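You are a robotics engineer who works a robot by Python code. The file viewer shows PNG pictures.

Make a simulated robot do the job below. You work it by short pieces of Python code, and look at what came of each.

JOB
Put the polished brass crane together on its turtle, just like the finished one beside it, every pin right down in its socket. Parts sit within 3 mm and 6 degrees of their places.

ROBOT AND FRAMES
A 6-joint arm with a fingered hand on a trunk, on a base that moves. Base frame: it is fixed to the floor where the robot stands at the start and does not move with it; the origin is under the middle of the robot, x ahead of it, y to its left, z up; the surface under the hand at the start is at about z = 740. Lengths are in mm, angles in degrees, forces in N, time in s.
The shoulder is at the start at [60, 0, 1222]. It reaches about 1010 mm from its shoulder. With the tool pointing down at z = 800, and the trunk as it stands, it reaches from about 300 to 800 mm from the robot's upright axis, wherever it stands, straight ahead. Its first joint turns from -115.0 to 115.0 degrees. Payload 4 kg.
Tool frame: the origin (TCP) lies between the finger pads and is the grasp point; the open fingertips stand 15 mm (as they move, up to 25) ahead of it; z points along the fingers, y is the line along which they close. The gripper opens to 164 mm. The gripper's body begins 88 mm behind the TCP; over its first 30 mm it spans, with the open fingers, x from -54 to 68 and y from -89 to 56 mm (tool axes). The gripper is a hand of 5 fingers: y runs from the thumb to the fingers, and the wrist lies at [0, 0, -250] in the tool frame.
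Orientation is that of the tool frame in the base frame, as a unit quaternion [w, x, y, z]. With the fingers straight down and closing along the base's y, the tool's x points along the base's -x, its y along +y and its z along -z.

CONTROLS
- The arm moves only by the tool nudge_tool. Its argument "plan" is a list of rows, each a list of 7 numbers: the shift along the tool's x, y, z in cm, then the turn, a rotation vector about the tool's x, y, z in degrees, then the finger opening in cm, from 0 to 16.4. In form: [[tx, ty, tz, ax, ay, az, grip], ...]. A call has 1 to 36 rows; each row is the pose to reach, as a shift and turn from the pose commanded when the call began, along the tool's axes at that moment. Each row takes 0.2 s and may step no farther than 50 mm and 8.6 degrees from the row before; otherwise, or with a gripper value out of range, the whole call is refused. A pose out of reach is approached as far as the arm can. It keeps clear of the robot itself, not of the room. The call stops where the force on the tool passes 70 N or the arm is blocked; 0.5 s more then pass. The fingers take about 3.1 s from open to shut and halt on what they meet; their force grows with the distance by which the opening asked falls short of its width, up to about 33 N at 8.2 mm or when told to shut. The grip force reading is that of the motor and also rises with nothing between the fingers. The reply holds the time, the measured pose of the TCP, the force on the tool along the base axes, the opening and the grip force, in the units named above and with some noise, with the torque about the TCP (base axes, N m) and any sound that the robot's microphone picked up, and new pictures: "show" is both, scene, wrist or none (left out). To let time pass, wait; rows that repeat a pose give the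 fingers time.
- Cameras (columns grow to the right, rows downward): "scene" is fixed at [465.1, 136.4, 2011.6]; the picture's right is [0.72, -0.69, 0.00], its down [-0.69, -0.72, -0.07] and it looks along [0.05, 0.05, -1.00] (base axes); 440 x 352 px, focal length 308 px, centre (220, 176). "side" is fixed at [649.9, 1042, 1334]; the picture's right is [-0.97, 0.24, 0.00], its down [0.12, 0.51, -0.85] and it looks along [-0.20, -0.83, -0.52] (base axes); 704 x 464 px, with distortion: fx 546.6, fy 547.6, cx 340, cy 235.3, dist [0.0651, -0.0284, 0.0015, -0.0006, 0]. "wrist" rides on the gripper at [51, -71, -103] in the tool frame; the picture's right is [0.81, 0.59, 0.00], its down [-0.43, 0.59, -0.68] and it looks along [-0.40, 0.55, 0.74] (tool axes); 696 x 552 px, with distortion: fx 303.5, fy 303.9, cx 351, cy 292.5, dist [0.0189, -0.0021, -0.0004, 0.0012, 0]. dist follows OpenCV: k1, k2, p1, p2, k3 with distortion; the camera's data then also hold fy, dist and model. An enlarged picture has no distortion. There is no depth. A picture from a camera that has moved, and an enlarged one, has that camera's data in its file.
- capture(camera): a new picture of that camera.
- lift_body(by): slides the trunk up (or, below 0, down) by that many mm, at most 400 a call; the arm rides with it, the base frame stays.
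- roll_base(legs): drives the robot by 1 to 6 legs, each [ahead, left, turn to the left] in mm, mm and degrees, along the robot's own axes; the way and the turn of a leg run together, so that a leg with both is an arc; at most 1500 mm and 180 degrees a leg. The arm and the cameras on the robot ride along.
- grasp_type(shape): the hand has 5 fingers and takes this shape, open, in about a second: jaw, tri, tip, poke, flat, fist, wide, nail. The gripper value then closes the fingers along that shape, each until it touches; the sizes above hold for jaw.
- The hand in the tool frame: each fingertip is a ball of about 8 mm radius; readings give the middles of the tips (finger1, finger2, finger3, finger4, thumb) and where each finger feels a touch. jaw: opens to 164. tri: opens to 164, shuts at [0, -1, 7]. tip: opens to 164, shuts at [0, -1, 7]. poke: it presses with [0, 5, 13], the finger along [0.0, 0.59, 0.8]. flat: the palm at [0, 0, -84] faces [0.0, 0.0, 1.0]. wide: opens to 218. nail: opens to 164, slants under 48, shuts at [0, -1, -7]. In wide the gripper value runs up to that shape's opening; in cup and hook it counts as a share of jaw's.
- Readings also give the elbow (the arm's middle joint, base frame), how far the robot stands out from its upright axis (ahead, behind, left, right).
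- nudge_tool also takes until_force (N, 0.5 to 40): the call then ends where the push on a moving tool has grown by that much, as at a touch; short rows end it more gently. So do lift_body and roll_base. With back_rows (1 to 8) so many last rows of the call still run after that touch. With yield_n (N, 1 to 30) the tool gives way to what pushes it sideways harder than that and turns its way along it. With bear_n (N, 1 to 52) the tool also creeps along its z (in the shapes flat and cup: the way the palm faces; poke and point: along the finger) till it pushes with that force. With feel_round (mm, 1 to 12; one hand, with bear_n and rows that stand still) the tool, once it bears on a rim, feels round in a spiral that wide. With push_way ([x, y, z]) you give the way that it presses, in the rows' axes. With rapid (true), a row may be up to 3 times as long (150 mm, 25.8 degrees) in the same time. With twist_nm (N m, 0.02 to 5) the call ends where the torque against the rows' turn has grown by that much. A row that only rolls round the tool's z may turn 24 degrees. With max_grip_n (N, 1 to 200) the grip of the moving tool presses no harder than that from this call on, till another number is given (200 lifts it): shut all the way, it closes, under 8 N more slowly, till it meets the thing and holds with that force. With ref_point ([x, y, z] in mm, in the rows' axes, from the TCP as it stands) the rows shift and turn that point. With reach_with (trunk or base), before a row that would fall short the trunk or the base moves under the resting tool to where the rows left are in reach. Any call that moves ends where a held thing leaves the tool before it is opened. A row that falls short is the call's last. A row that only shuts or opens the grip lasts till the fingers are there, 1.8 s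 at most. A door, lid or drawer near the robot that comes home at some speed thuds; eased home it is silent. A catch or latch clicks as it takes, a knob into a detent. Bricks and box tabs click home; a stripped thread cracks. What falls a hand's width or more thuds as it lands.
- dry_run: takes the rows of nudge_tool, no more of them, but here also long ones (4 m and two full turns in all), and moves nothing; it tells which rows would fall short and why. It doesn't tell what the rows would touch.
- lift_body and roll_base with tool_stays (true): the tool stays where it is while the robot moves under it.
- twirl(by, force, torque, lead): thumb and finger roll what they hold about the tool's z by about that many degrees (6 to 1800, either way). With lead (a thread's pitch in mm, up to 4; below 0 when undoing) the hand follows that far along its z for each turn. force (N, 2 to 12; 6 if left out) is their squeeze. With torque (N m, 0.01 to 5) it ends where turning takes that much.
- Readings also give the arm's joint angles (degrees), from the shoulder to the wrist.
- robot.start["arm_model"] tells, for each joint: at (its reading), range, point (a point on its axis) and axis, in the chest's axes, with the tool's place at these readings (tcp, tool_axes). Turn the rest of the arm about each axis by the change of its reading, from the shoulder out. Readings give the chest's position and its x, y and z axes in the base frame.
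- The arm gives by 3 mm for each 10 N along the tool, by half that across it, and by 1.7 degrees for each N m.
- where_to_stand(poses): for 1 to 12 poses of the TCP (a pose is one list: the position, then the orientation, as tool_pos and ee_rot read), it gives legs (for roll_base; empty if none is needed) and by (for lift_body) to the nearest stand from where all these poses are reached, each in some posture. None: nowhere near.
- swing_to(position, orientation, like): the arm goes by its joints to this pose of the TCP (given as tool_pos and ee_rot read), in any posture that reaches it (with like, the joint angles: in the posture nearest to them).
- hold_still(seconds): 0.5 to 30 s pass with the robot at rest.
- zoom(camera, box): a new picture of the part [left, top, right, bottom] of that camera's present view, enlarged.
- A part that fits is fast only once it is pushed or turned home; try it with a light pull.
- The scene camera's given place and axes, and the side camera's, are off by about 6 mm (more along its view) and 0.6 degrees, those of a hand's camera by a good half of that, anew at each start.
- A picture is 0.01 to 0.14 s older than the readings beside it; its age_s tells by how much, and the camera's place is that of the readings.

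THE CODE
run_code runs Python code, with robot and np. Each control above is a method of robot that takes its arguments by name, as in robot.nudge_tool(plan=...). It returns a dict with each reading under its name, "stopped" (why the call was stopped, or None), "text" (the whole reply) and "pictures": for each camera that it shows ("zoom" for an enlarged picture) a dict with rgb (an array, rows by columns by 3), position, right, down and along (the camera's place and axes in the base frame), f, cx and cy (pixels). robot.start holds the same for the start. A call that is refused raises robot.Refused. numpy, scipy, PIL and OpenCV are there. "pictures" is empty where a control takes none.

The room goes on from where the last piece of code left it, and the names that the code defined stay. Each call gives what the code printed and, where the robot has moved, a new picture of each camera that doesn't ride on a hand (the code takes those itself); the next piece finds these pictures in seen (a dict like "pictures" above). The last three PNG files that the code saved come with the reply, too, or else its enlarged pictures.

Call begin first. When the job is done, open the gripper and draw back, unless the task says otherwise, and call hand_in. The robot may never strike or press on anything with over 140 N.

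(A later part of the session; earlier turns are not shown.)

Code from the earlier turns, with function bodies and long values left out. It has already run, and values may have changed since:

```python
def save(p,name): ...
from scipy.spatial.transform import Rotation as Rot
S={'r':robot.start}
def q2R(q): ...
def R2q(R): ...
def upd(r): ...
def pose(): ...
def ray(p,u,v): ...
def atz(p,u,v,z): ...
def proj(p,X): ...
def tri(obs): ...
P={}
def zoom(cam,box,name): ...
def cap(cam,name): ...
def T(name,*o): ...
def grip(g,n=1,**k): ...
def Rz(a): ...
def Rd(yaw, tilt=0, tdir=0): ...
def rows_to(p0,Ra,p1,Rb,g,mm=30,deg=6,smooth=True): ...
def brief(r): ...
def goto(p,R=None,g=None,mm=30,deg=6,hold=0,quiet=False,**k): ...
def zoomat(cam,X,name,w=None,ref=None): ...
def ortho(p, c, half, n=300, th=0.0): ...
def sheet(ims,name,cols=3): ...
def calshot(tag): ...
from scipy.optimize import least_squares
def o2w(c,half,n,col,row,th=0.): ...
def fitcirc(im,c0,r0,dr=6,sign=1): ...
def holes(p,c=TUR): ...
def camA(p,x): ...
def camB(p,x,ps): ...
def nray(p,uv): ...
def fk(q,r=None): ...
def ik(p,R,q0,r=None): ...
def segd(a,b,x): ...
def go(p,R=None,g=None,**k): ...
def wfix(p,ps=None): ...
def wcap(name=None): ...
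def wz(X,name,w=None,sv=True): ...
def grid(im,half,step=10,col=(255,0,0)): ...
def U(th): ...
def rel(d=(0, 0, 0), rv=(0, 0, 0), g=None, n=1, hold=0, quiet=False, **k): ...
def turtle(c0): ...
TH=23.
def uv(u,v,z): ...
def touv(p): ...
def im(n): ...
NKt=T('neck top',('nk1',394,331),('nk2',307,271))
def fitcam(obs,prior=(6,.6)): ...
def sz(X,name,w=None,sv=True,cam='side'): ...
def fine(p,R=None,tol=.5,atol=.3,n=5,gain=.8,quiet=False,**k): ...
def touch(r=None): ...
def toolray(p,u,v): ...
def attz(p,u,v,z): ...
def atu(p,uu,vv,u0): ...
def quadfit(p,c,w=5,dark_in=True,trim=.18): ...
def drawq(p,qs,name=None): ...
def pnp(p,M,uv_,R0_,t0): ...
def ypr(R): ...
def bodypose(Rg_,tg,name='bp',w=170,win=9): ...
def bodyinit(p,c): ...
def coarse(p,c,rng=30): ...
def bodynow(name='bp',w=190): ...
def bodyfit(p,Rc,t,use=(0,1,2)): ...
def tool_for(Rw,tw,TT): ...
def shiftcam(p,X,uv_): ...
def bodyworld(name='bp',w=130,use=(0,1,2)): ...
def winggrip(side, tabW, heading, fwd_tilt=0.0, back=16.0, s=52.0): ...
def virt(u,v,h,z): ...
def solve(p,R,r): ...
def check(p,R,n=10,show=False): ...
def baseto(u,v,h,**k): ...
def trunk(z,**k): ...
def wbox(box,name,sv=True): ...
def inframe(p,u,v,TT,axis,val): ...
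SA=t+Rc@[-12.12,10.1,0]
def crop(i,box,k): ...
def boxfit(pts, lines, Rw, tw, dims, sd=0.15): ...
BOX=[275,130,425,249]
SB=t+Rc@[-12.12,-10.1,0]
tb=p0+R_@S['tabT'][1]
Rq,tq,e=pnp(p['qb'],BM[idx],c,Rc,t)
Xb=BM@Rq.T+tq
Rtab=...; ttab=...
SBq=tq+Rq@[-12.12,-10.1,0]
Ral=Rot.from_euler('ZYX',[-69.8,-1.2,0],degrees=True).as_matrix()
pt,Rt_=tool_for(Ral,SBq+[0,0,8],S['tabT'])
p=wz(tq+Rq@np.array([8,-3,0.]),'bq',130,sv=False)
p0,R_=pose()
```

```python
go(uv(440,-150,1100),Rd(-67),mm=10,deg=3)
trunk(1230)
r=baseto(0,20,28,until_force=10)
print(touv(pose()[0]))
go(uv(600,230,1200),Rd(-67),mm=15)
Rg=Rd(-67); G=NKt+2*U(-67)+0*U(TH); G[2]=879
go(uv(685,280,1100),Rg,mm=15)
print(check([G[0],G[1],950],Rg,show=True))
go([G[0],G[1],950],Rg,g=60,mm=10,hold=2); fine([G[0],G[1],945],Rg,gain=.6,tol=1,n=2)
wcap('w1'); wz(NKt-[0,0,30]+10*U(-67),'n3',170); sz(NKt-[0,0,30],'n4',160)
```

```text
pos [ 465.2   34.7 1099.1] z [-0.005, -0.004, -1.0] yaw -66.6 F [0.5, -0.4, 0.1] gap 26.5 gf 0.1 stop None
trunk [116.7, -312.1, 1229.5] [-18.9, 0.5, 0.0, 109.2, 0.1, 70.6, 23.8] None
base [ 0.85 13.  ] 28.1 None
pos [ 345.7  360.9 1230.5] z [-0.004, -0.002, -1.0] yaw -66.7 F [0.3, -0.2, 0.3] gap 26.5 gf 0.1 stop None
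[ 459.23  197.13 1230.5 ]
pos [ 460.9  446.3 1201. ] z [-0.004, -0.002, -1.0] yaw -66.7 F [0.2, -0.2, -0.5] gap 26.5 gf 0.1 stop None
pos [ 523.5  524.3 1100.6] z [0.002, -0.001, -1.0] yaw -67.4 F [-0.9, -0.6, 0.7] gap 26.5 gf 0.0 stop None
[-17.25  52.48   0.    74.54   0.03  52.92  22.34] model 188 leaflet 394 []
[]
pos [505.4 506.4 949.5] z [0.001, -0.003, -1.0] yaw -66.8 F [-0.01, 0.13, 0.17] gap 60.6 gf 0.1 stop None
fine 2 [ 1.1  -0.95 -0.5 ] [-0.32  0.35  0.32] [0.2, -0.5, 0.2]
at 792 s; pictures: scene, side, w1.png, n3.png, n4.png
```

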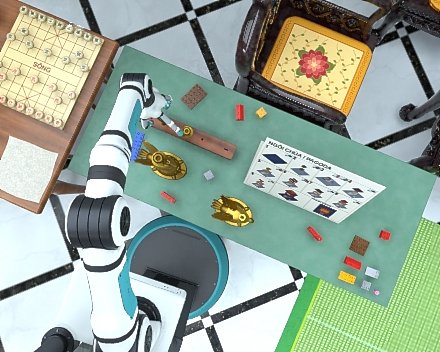

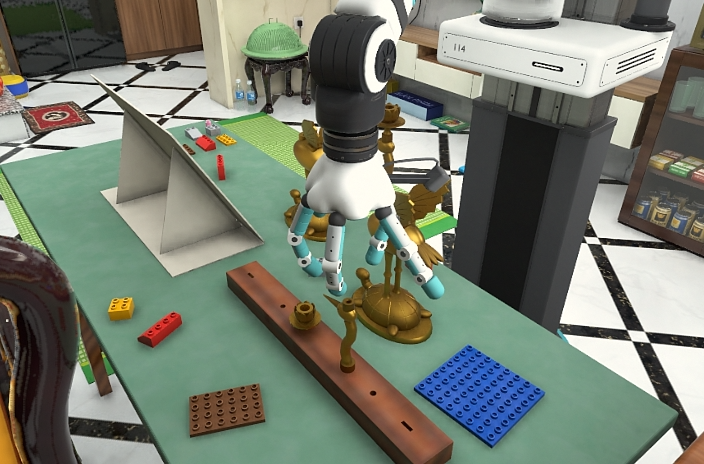

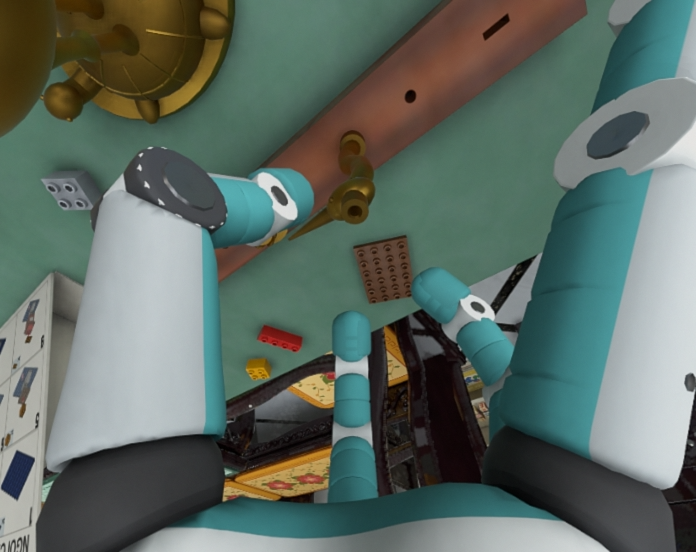

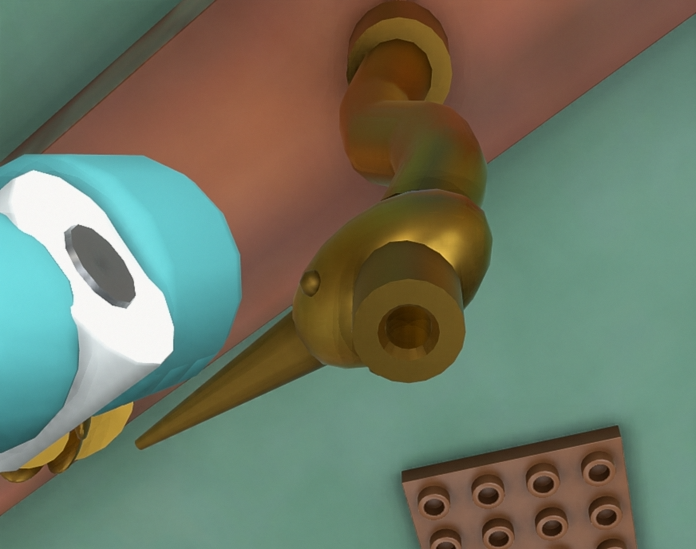

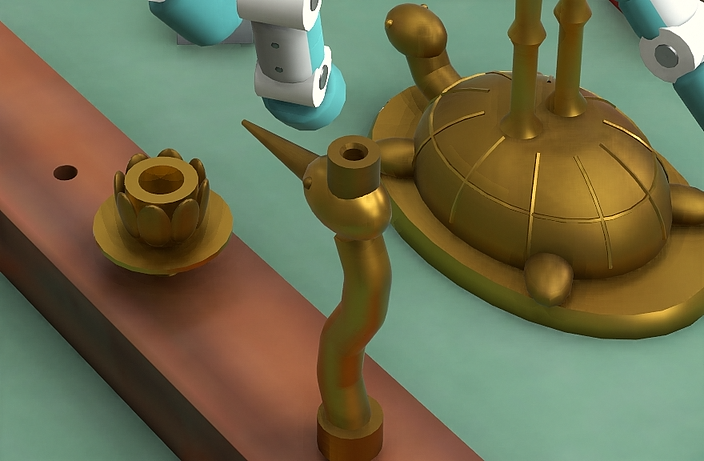

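```python
Nt=T('neck top',('n3',409,331),('n4',353,152)); Nb=T('beak',('n3',139,445),('n4',244,123)); Nc=T('collar',('n3',399,68),('n4',350,415)); Ne=T('eye',('n3',310,283),('nk1',437,244),('nk2',257,180))
print(touv(Nt),touv(Nb),touv(Nc),np.degrees(np.arctan2(*(Nb-Nt)[[1,0]])),atz(P['n3']['qb'],409,331,890.5),atz(P['n3'],409,331,890.5))
G=(atz(P['n3']['qb'],409,331,890.5)+atz(P['n3'],409,331,890.5))/2+2.5*U(-67); G[2]=879.5
r=rel(g=44,hold=2,max_grip_n=7)
go(G+[0,0,25],Rg,mm=5,until_force=2.5); fine(G+[0,0,25],Rg,gain=.6,tol=1,n=2)
go(G,Rg,mm=3,until_force=2.5); fine(G,Rg,gain=.6,tol=.6,n=5)
wcap(); BOX=[275,150,425,310]; wbox(BOX,'n5',False)
r=rel(g=30,hold=3); print(touch())
r=rel(g=0,hold=8,max_grip_n=6); print(r['fingertips'],touch())
r=rel(g=0,hold=4,max_grip_n=16); print(r['fingertips'],touch())
wcap(); wbox(BOX,'n6',False); sheet([im('n5'),im('n6')],'sh1',2); sz(NKt-[0,0,30],'z2',160)
```

```text
neck top [504.87 508.51 891.63] [0.34 0.34]
beak [526.74 457.33 867.87] [0.19 0.19]
collar [504.08 508.81 786.27] [0.32 0.32]
eye [501.69 493.86 875.85] [0.89 0.59 0.34]
[663.43 270.82 891.63] [663.56 215.16 867.87] [662.81 271.4  786.27] -66.86114448194624 [504.36 509.45 890.5 ] [505.15 508.6  890.5 ]
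pos [504.7 506.4 945.4] z [0.006, 0.006, -1.0] yaw -67.3 F [-0.12, -0.08, -0.04] gap 42.8 gf 0.1 stop None
pos [507.  505.3 904. ] z [-0.007, -0.003, -1.0] yaw -67.0 F [0.5, 0.4, -0.1] gap 42.7 gf 0.0 stop None
fine 2 [-0.27 -0.27 -2.6 ] [-0.06 -0.1  -0.  ] [0.0, 0.3, 0.5]
pos [505.4 505.3 876.7] z [-0.004, 0.001, -1.0] yaw -67.0 F [-0.4, 0.9, -0.3] gap 42.7 gf 0.0 stop None
fine 5 [-0.07  0.73 -1.  ] [ 0.19 -0.13 -0.  ] [-0.4, -0.2, 0.2]
pos [506.  506.1 880.6] z [-0.002, -0.003, -1.0] yaw -67.0 F [0.13, -0.22, -0.08] gap 31.2 gf 0.2 stop None
none
pos [506.  506.2 880.6] z [-0.001, -0.002, -1.0] yaw -67.0 F [0.27, 0.04, 0.3] gap 19.0 gf 5.9 stop None
[[89.9, -28.9, 4.7], [9.6, 13.0, 5.2], [-8.8, 14.2, 6.3], [-92.8, -29.5, 4.5], [-0.1, -17.4, 6.4]]  [-, [6.6, 8.0, 8.2], [-7.8, 7.9, 7.6], -, [-1.3, -10.6, 8.0]]
pos [506.  506.2 880.7] z [-0.002, -0.003, -1.0] yaw -67.0 F [0.0, 0.08, 0.44] gap 18.5 gf 16.0 stop None
[[89.7, -28.9, 4.8], [8.0, 12.0, 5.8], [-8.3, 13.3, 5.1], [-100.0, -33.1, -0.1], [0.4, -16.6, 5.9]]  [-, [6.9, 6.4, 7.6], [-7.1, 7.2, 6.9], -, [-1.4, -11.0, 7.3]]
at 809 s; pictures: scene, side, sh1.png, z2.png
```

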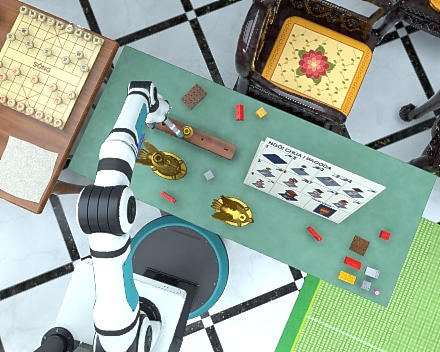

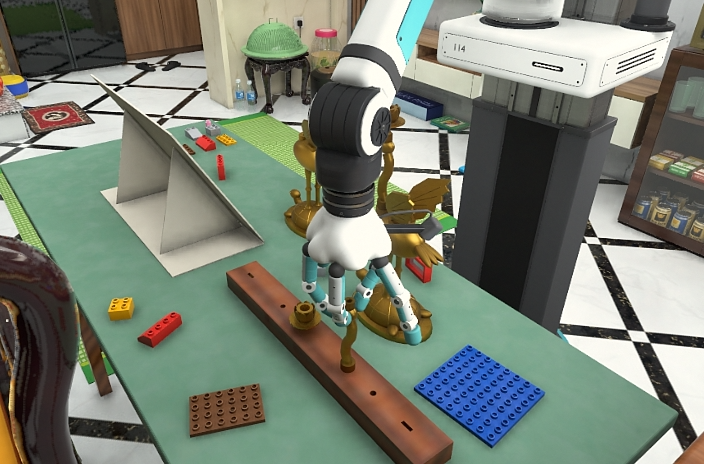

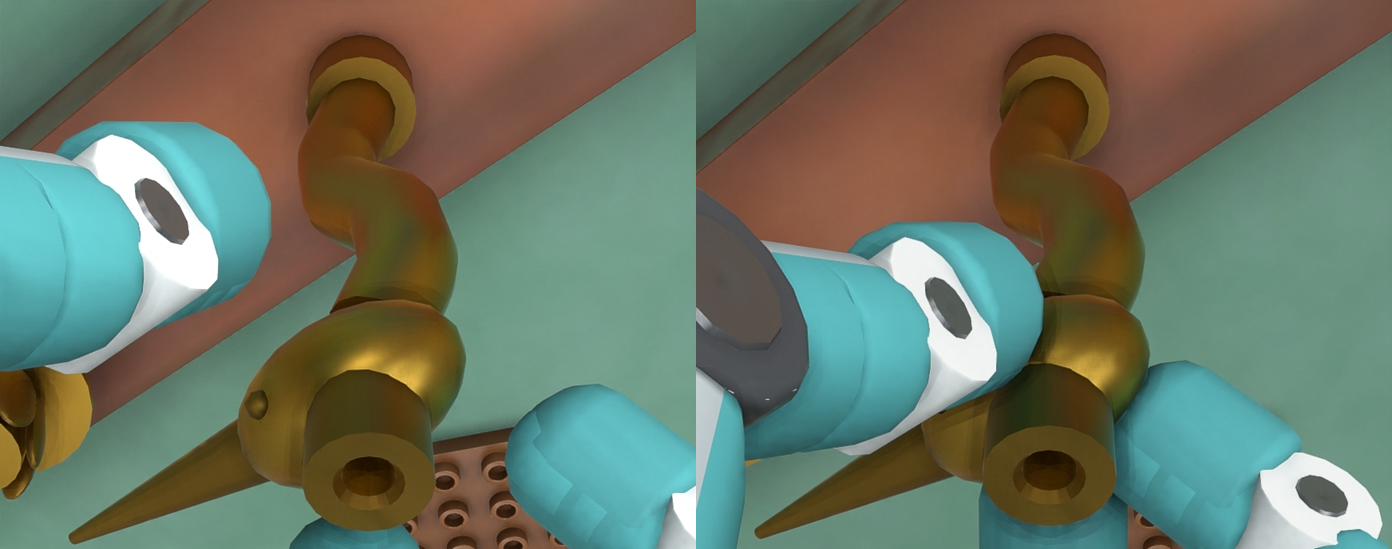

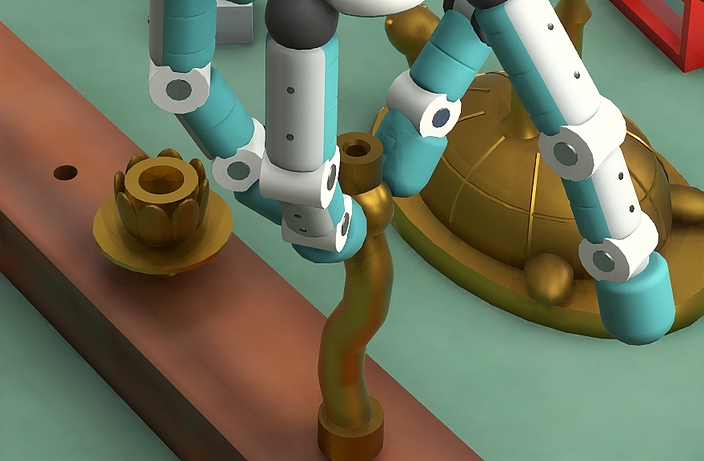

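```python
r=rel(g=32,hold=4)
fine(G-[0,0,2.5]+.5*U(23),Rg,gain=.6,tol=.6,n=5)
r=rel(g=0,hold=8,max_grip_n=6); print(r['fingertips'],touch())
r=rel(g=0,hold=4,max_grip_n=20); print(r['fingertips'],touch())
wcap(); wbox(BOX,'n6',False); S['pgN']=pose()
for i in range(6):
    r=rel((0,0,4),n=3,hold=2,until_force=6)
    if r['stopped']: break
else:
    r=rel((0,0,12),n=4,hold=2,until_force=5);print(touch())
wcap(); wbox(BOX,'n7',False); sheet([im('n6'),im('n7')],'sh1',2); p0,_=pose(); sz([505,508,795],'z2',sv=False); wz([505,508,793],'n8',sv=False); sheet([im('n8'),crop(im('z2'),(280,110,440,330),3)],'sh2',2)
```

```text
pos [506.  506.1 880.6] z [-0.002, -0.003, -1.0] yaw -67.0 F [-0.01, 0.13, 0.24] gap 33.2 gf 0.1 stop None
fine 5 [ 0.89  0.42 -1.7 ] [ 0.29 -0.19 -0.  ] [-0.1, -0.3, 0.4]
pos [506.3 506.6 877.7] z [-0.003, -0.005, -1.0] yaw -67.0 F [-0.1, 0.11, -0.08] gap 18.8 gf 6.2 stop None
[[94.0, -30.9, 2.3], [9.3, 13.5, 6.4], [-8.4, 12.5, 7.2], [-90.4, -29.1, 3.8], [-0.4, -18.3, 6.1]]  [-, [7.6, 6.2, 7.0], [-7.9, 7.0, 7.0], -, [-1.1, -12.3, 7.2]]
pos [506.2 506.5 877.5] z [-0.005, -0.004, -1.0] yaw -67.0 F [-0.22, -0.14, -0.3] gap 18.9 gf 19.7 stop None
[[100.1, -33.3, 0.6], [8.0, 11.8, 5.6], [-8.1, 13.3, 5.5], [-88.8, -29.3, 5.1], [-0.7, -17.2, 5.8]]  [-, [6.7, 7.9, 5.9], [-8.2, 8.6, 6.8], -, [-1.5, -11.8, 7.1]]
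pos [505.  506.6 879.8] z [-0.005, -0.004, -1.0] yaw -67.0 F [-0.37, -0.02, -1.83] gap 18.9 gf 19.9 stop None
pos [505.1 505.5 885.4] z [0.0, 0.0, -1.0] yaw -67.0 F [-0.24, 0.06, -1.89] gap 19.1 gf 19.9 stop None
pos [505.5 505.8 890. ] z [0.0, 0.0, -1.0] yaw -67.0 F [0.06, 0.12, -2.16] gap 19.1 gf 19.7 stop None
pos [505.5 506.  894.5] z [0.0, 0.0, -1.0] yaw -67.0 F [-0.09, 0.02, -1.6] gap 19.1 gf 20.0 stop None
pos [505.9 505.4 899. ] z [0.001, 0.002, -1.0] yaw -67.0 F [0.47, 0.28, -2.0] gap 18.4 gf 20.2 stop None
pos [505.9 506.9 900.6] z [0.001, -0.003, -1.0] yaw -67.0 F [0.82, 0.34, -1.99] gap 17.6 gf 20.5 stop None
pos [505.2 503.8 913.9] z [-0.001, -0.004, -1.0] yaw -67.0 F [-0.18, 0.03, -1.89] gap 17.3 gf 19.7 stop None
 [-, [2.1, 4.8, 4.8], [-7.3, 7.1, 6.0], -, [-2.2, -8.5, 4.8]]
at 829 s; pictures: scene, side, sh1.png, sh2.png
```

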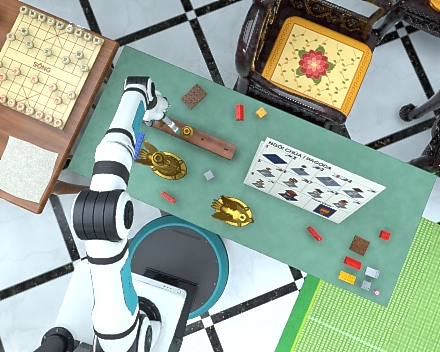

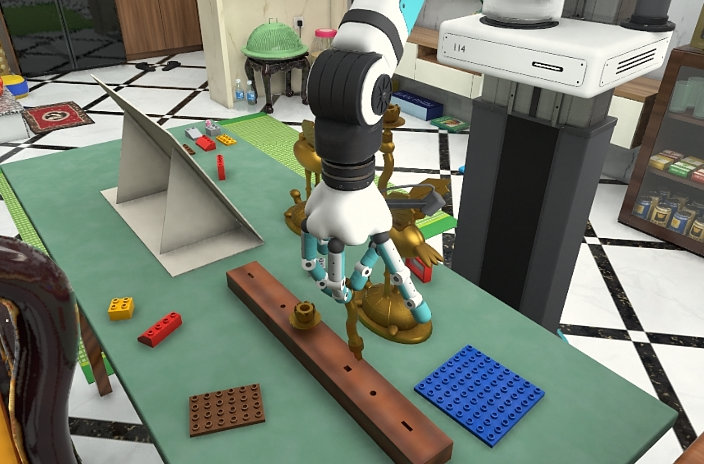

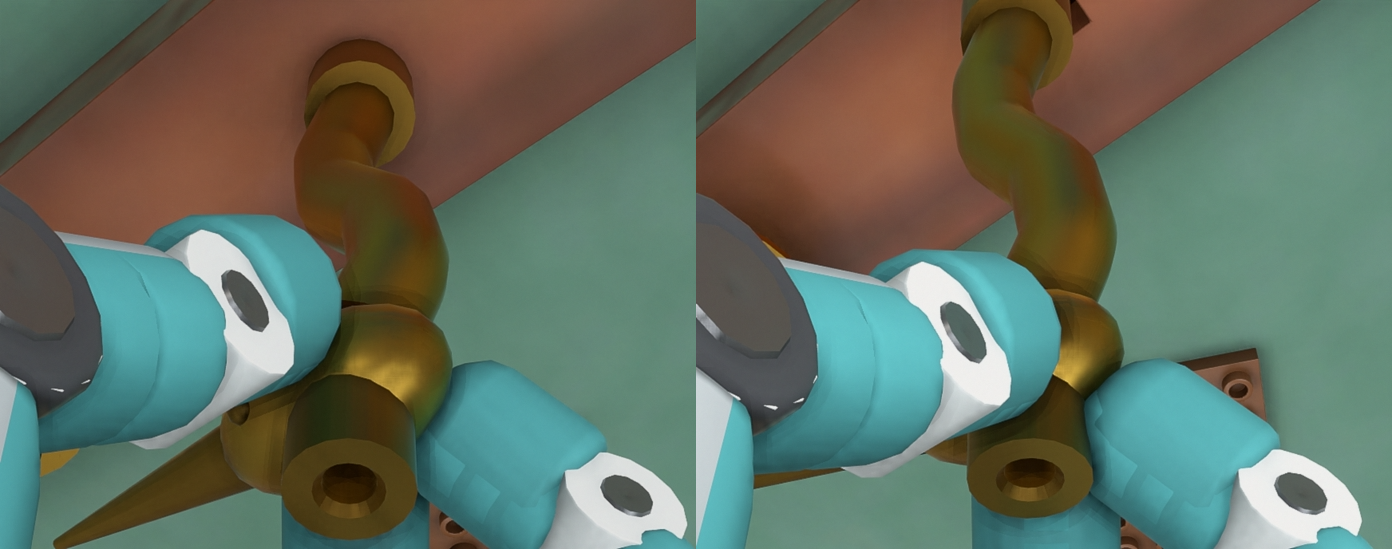

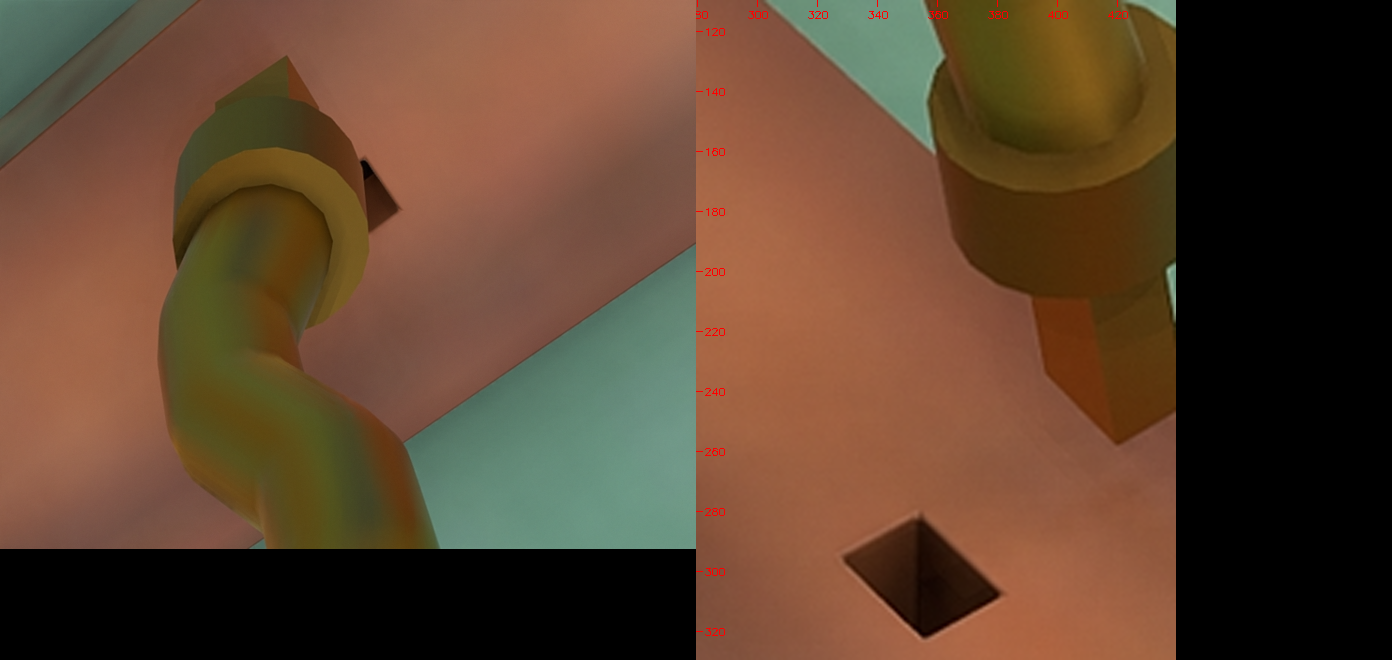

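```python
upd(robot.hold_still(seconds=4)); print(touch(),S['r']['fingertips'],S['r']['finger_gap'])
wcap(); wbox(BOX,'n9',False); wz([505,508,793],'n10',sv=False); sheet([im('n9'),im('n10')],'sh1',2); sz([505,508,850],'n11',200); sz([503,508,800],'n12')
```

```text
[-, [2.8, 4.3, 4.6], [-7.4, 7.1, 7.0], -, [-2.2, -8.2, 5.0]] [[100.1, -33.3, 0.6], [7.4, 8.8, 4.7], [-7.9, 10.9, 5.5], [-88.8, -29.3, 5.1], [0.7, -12.8, 4.4]] 17.4
at 833 s; pictures: scene, side, sh1.png, n11.png, n12.png
```

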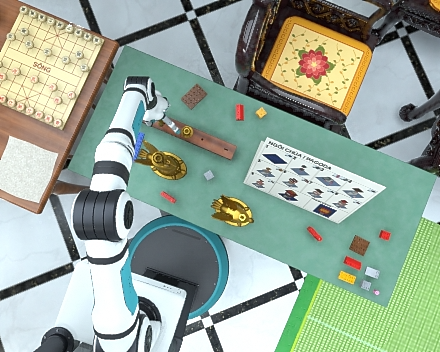

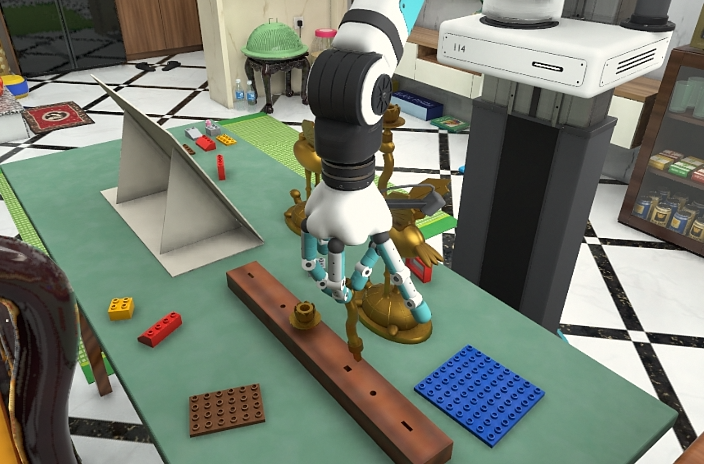

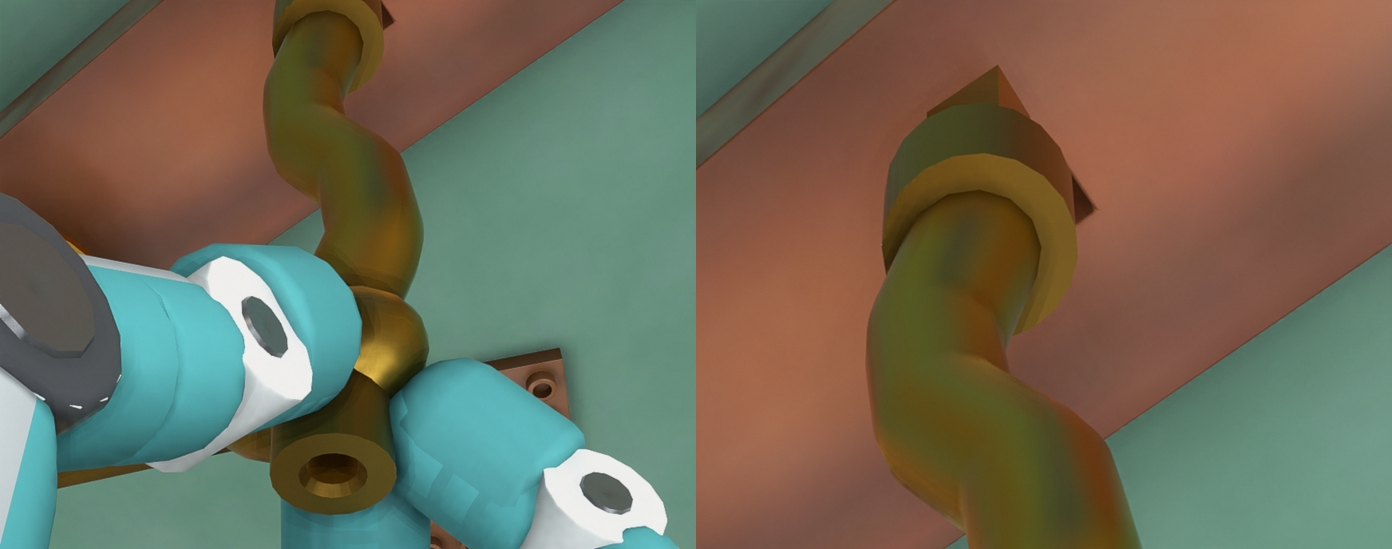

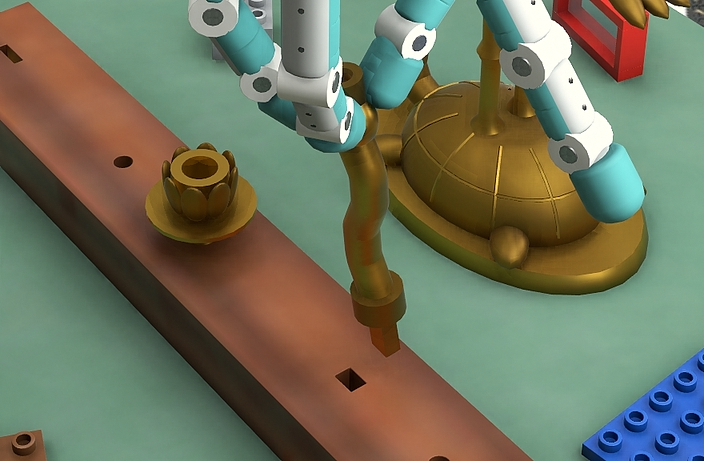

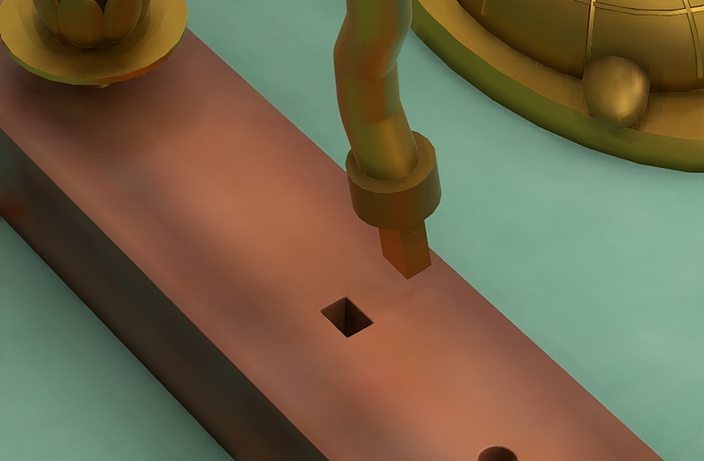

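```python
ims=[]
for k in range(3):
    upd(robot.hold_still(seconds=8)); print(touch(),S['r']['fingertips'][1:3],S['r']['fingertips'][4],S['r']['finger_gap'],S['r']['grasp_force'])
    wcap(); wbox([275,125,425,310],'n9',False); ims.append(im('n9')[:,130:560])
sheet(ims,'sh1',3); sz([503,508,800],'n12')
```

```text
[-, [1.8, 6.0, 5.1], [-7.8, 6.0, 7.7], -, [-1.4, -9.2, 4.8]] [[7.1, 11.0, 5.4], [-7.9, 10.9, 5.5]] [0.1, -12.4, 4.9] 16.6 19.7
 [-, [1.3, 6.1, 5.3], [-8.5, 6.2, 8.1], -, [-2.1, -8.6, 4.2]] [[6.4, 8.8, 5.7], [-8.5, 9.6, 4.7]] [-0.3, -13.2, 4.5] 17.4 19.9
 [-, [2.3, 5.4, 5.3], [-8.4, 5.6, 7.1], -, [-2.3, -9.3, 5.7]] [[5.2, 8.8, 4.6], [-8.5, 9.6, 4.7]] [-0.4, -13.8, 4.0] 17.3 19.6
at 859 s; pictures: scene, side, sh1.png, n12.png
```

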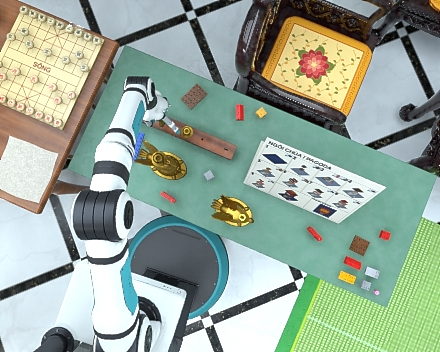

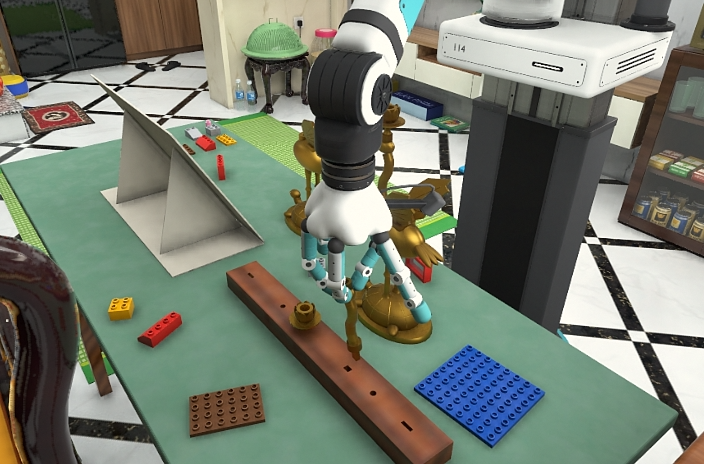

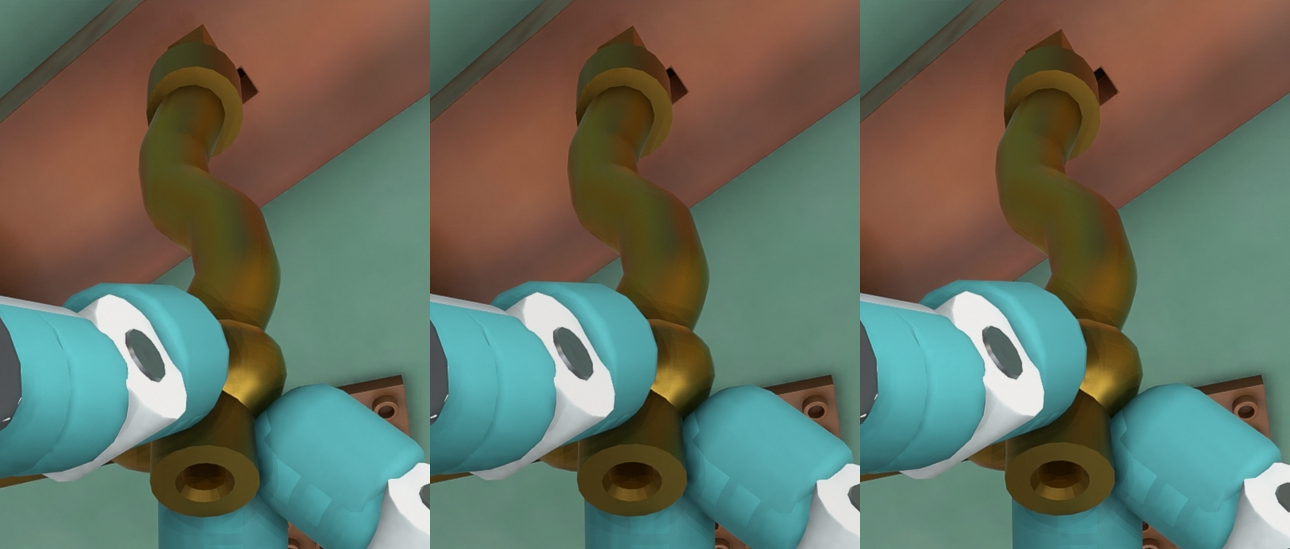

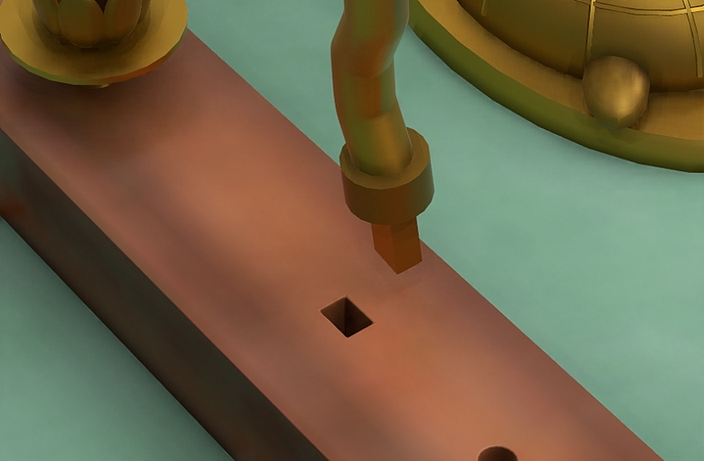

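```python
wcap(); wbox([240,225,390,344],'t1',False); wbox([285,105,401,197],'t2',False); sz([497,506,800],'t3',sv=False)
sheet([im('t1'),im('t2')],'sh1',2); sheet([crop(im('t3'),(280,110,440,340),3)],'sh2',1)
```

```text
at 859 s; pictures: scene, side, sh1.png, sh2.png
```

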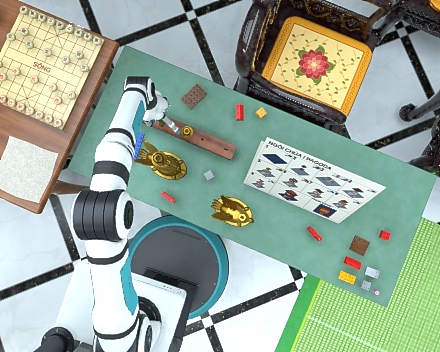

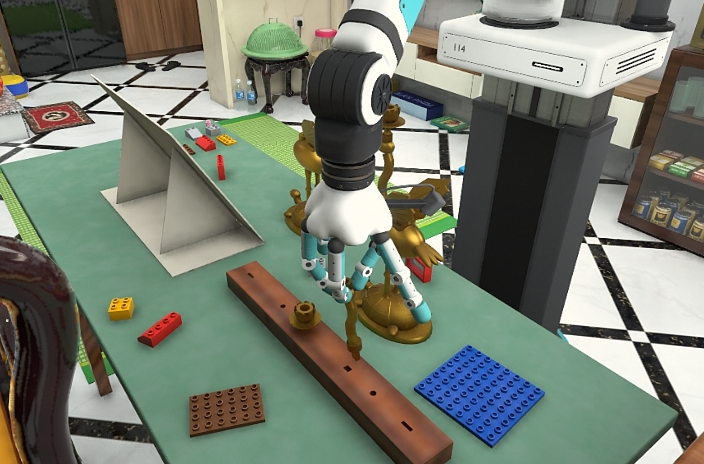

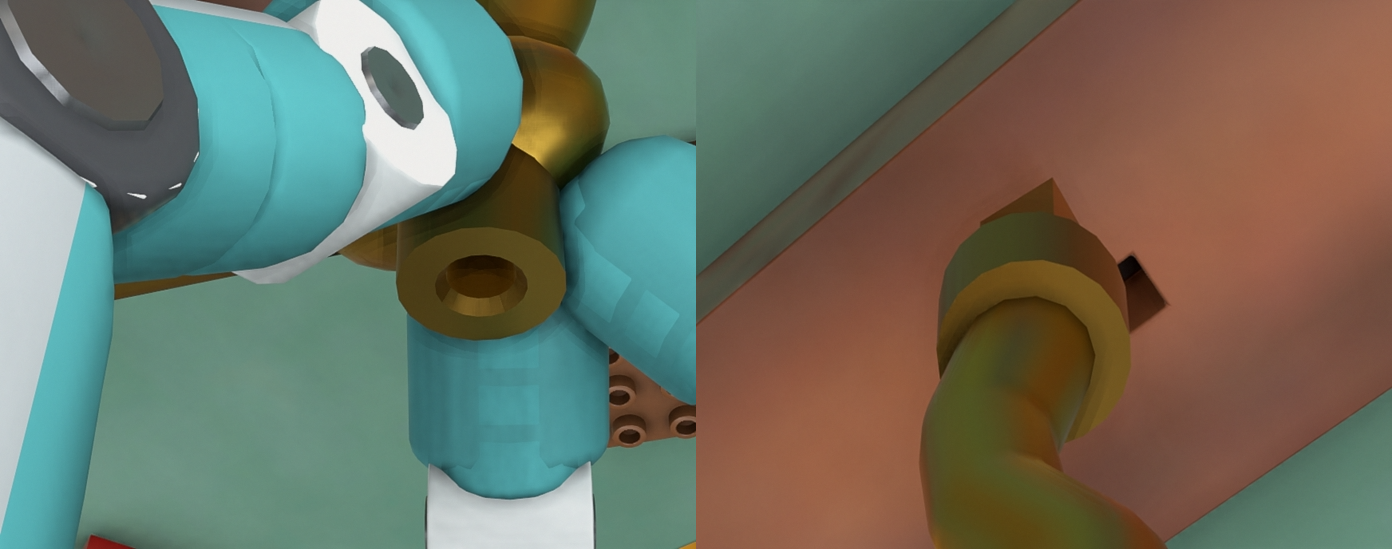

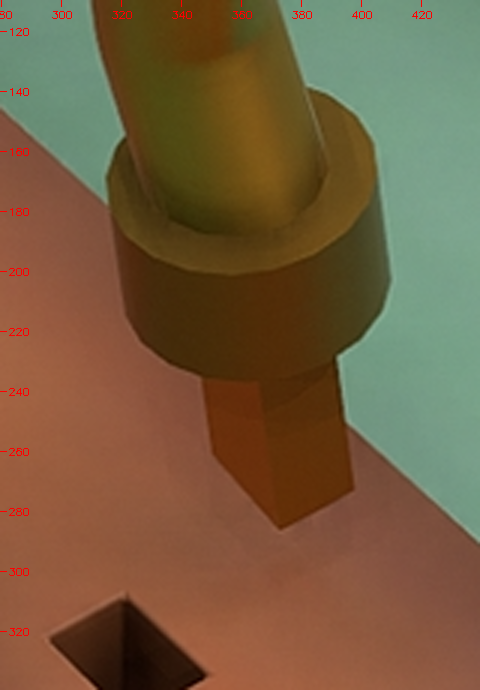

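```python
g1,g2=P['t1']['qb'],P['t2']['qb']; p0,R_=P['t2']['ps']
a,b=atz(g2,437,255,774),atz(g2,473,304,774); print(touv(a),touv(b))
hc=(a+b)/2+5.35*U(-67); Xh=np.array([hc+Rz(-67)@[sx*5.35,sy*3.85,0] for sx,sy in [(1,1),(1,-1),(-1,-1)]])
qs_=shiftcam(P['t3'],Xh,np.array([(295.8,322.2),(321.8,307.8),(348.8,334.8)]))
def neckfit(obs,Rw,tw,L=None):
    def f(x):
        R=Rot.from_rotvec(np.radians(x[3:6])).as_matrix()@Rw;o=[]
        for cam,m,u,v in obs:
            m={'collar':(0,0,x[8]+12),'top':(0,0,x[8]+116.6),'beak':(55.7,0,x[8]+93.3)}[m] if isinstance(m,str) else (m[0]*x[6]/2,m[1]*x[7]/2,0)
            X=x[:3]+R@np.array(m); o+=list((proj(cam,X)-[u,v])/cam['f']*np.linalg.norm(X-cam['position']))
        return np.r_[o,(x[6]-10.1)*.5,(x[7]-7.07)*.5,(x[8]-(L or 19))*(1 if L else .02)]
    s=least_squares(f,np.r_[tw,0,0,0,10,7,19]); R=Rot.from_rotvec(np.radians(s.x[3:6])).as_matrix()@Rw
    print('bottom',s.x[:3],'ypr',ypr(R),'dims',s.x[6:],'res',s.fun[:-3].round(2),'sd',(np.sqrt(np.diag(np.linalg.inv(s.jac.T@s.jac)))*.2)[:6]); return R,s.x[:3],s.x[8]
Rn,tn,Ln=neckfit([(g2,(-1,-1),356,178),(g2,(1,-1),285,222),(g2,'collar',338,353),(g1,'top',481,283),(qs_,(1,1),350.5,260.5),(qs_,(-1,1),372.8,285.8),(qs_,(-1,-1),397.5,272.8),(qs_,'collar',360.2,169.5)],Rz(-67),p0-[0,0,122])
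S['neckT']=(R_.T@Rn,R_.T@(tn-p0)); print(S['neckT'][1])
pt,Rt_=tool_for(Rz(-67),np.array([503,508,795.]),S['neckT']); print(pt,check(pt,Rt_,show=True))
go(pt,Rt_,mm=3,deg=1.2,until_force=3)
ims=[]
for k in range(3):
    upd(robot.hold_still(seconds=[.5,6,8][k])); wcap(); wbox([285,105,401,197],'t2b',False); ims.append(im('t2b')[100:450,150:550])
print(touch()); sheet([im('t2')[100:450,150:550]]+ims,'sh1',4)
```

```text
[658.19 275.53 774.  ] [665.74 275.82 774.  ]
shift [ 0.11 -1.4 ] 0.5128144260652334
bottom [489.27 500.13 783.56] ypr [-73.67   1.92  -6.93] dims [ 9.95  6.95 19.59] res [ 0.04  0.01 -0.11 -0.03 -0.03  0.43 -0.03 -0.09  0.07  0.02  0.02 -0.01  0.07 -0.05  0.22  0.19] sd [0.08 0.12 0.2  0.12 0.17 0.88]
[  3.35 -15.8  130.36]
[-19.7   51.84   0.    80.06  -7.05  42.93  23.23] model 181 leaflet 395 []
[502.1  511.33 926.32] []
pos [502.5 513.1 927.6] z [0.129, 0.015, -0.992] yaw -60.6 F [0.0, 0.7, -2.0] gap 17.3 gf 19.8 stop None
 [-, [2.1, 4.8, 4.4], [-7.2, 6.3, 7.0], -, [-1.9, -9.2, 4.9]]
at 878 s; pictures: scene, side, sh1.png
```

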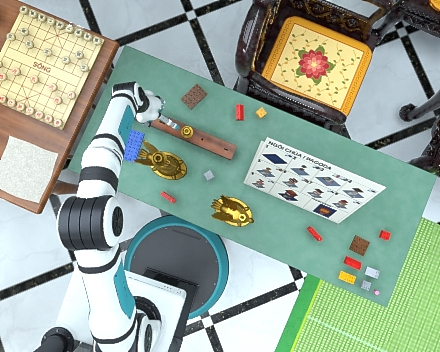

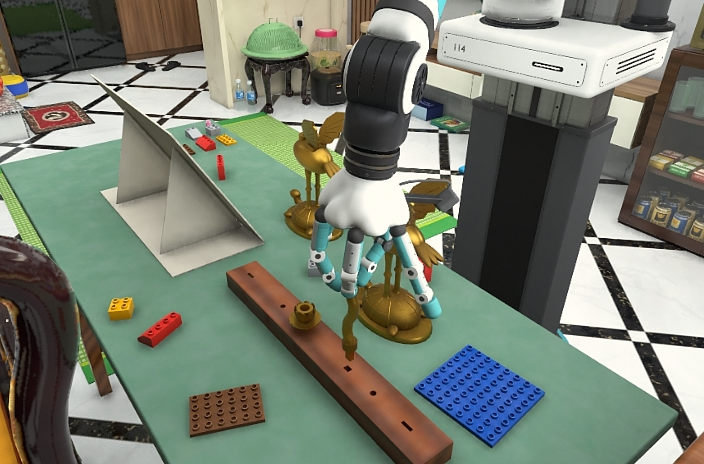

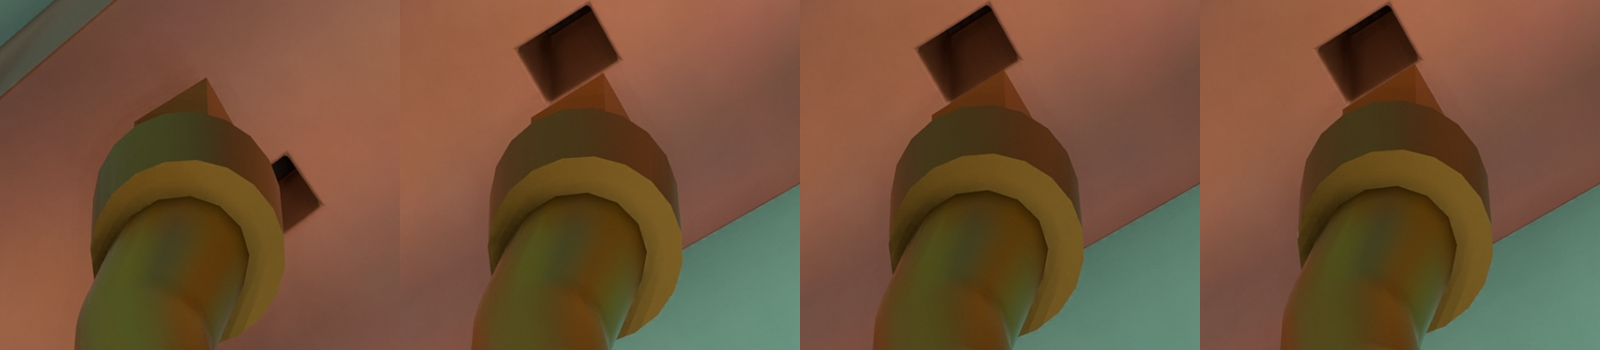

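```python
p0,R_=pose()
go(p0+[0,0,60]+10*U(23),R_,mm=8)
go(uv(675,260,1165),R_,mm=14)
wcap(); wbox([240,225,390,344],'t1b',False); print(touch())
go(uv(665,60,1170),R_,mm=14)
Rc,t=S['bodyW']; NS=t+Rc@[30.3,0,4.04]+[-.5,1,0]; Ral=Rot.from_euler('ZYX',[-69.8,-1.0,0],degrees=True).as_matrix()
pt,Rt_=tool_for(Ral,NS+[0,0,110],S['neckT']); print(check(pt,Rt_,show=True))
go(pt,Rt_,mm=14)
pt,Rt_=tool_for(Ral,NS+[0,0,30],S['neckT']); go(pt,Rt_,mm=7,until_force=2.5); fine(pt,Rt_,gain=.6,tol=1.2,n=2)
wcap('w1'); wbox([240,225,390,344],'t1',False); wbox([285,105,401,197],'t2',False); sz(NS+[0,0,25],'t3',sv=False); print(touch())
sheet([im('t1b'),im('t1')],'sh1',2); sheet([im('t2'),crop(im('t3'),(270,110,450,330),3)],'sh2',2)
```

```text
pos [511.6 518.1 984.8] z [0.126, 0.014, -0.992] yaw -60.7 F [0.6, -0.7, -2.2] gap 17.9 gf 20.2 stop None
pos [ 518.6  503.6 1166.5] z [0.126, 0.014, -0.992] yaw -60.7 F [-0.8, -1.3, -2.3] gap 17.8 gf 20.3 stop None
 [-, [1.6, 5.6, 4.6], [-8.6, 5.8, 6.7], -, [-2.8, -8.6, 5.0]]
pos [ 590.9  312.9 1169.9] z [0.129, 0.015, -0.992] yaw -60.6 F [-0.6, 0.1, -2.1] gap 17.9 gf 19.9 stop None
[ 29.07  -4.11   0.   123.37  -0.58  53.21 -27.44] model 208 leaflet 234 []
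[]
pos [ 467.4   35.3 1171.5] z [0.129, -0.012, -0.992] yaw -63.6 F [-1.2, 0.5, -3.2] gap 17.9 gf 20.2 stop None
pos [ 467.5   32.4 1093.4] z [0.129, -0.012, -0.992] yaw -63.6 F [-0.3, -1.5, -1.5] gap 17.8 gf 19.9 stop None
fine 2 [ 0.32 -0.72  0.97] [-0.15  0.03 -0.  ] [0.1, 0.1, -1.3]
 [-, [1.4, 4.4, 3.8], [-6.5, 5.7, 6.3], -, [-2.2, -8.9, 4.3]]
at 903 s; pictures: scene, side, w1.png, sh1.png, sh2.png
```

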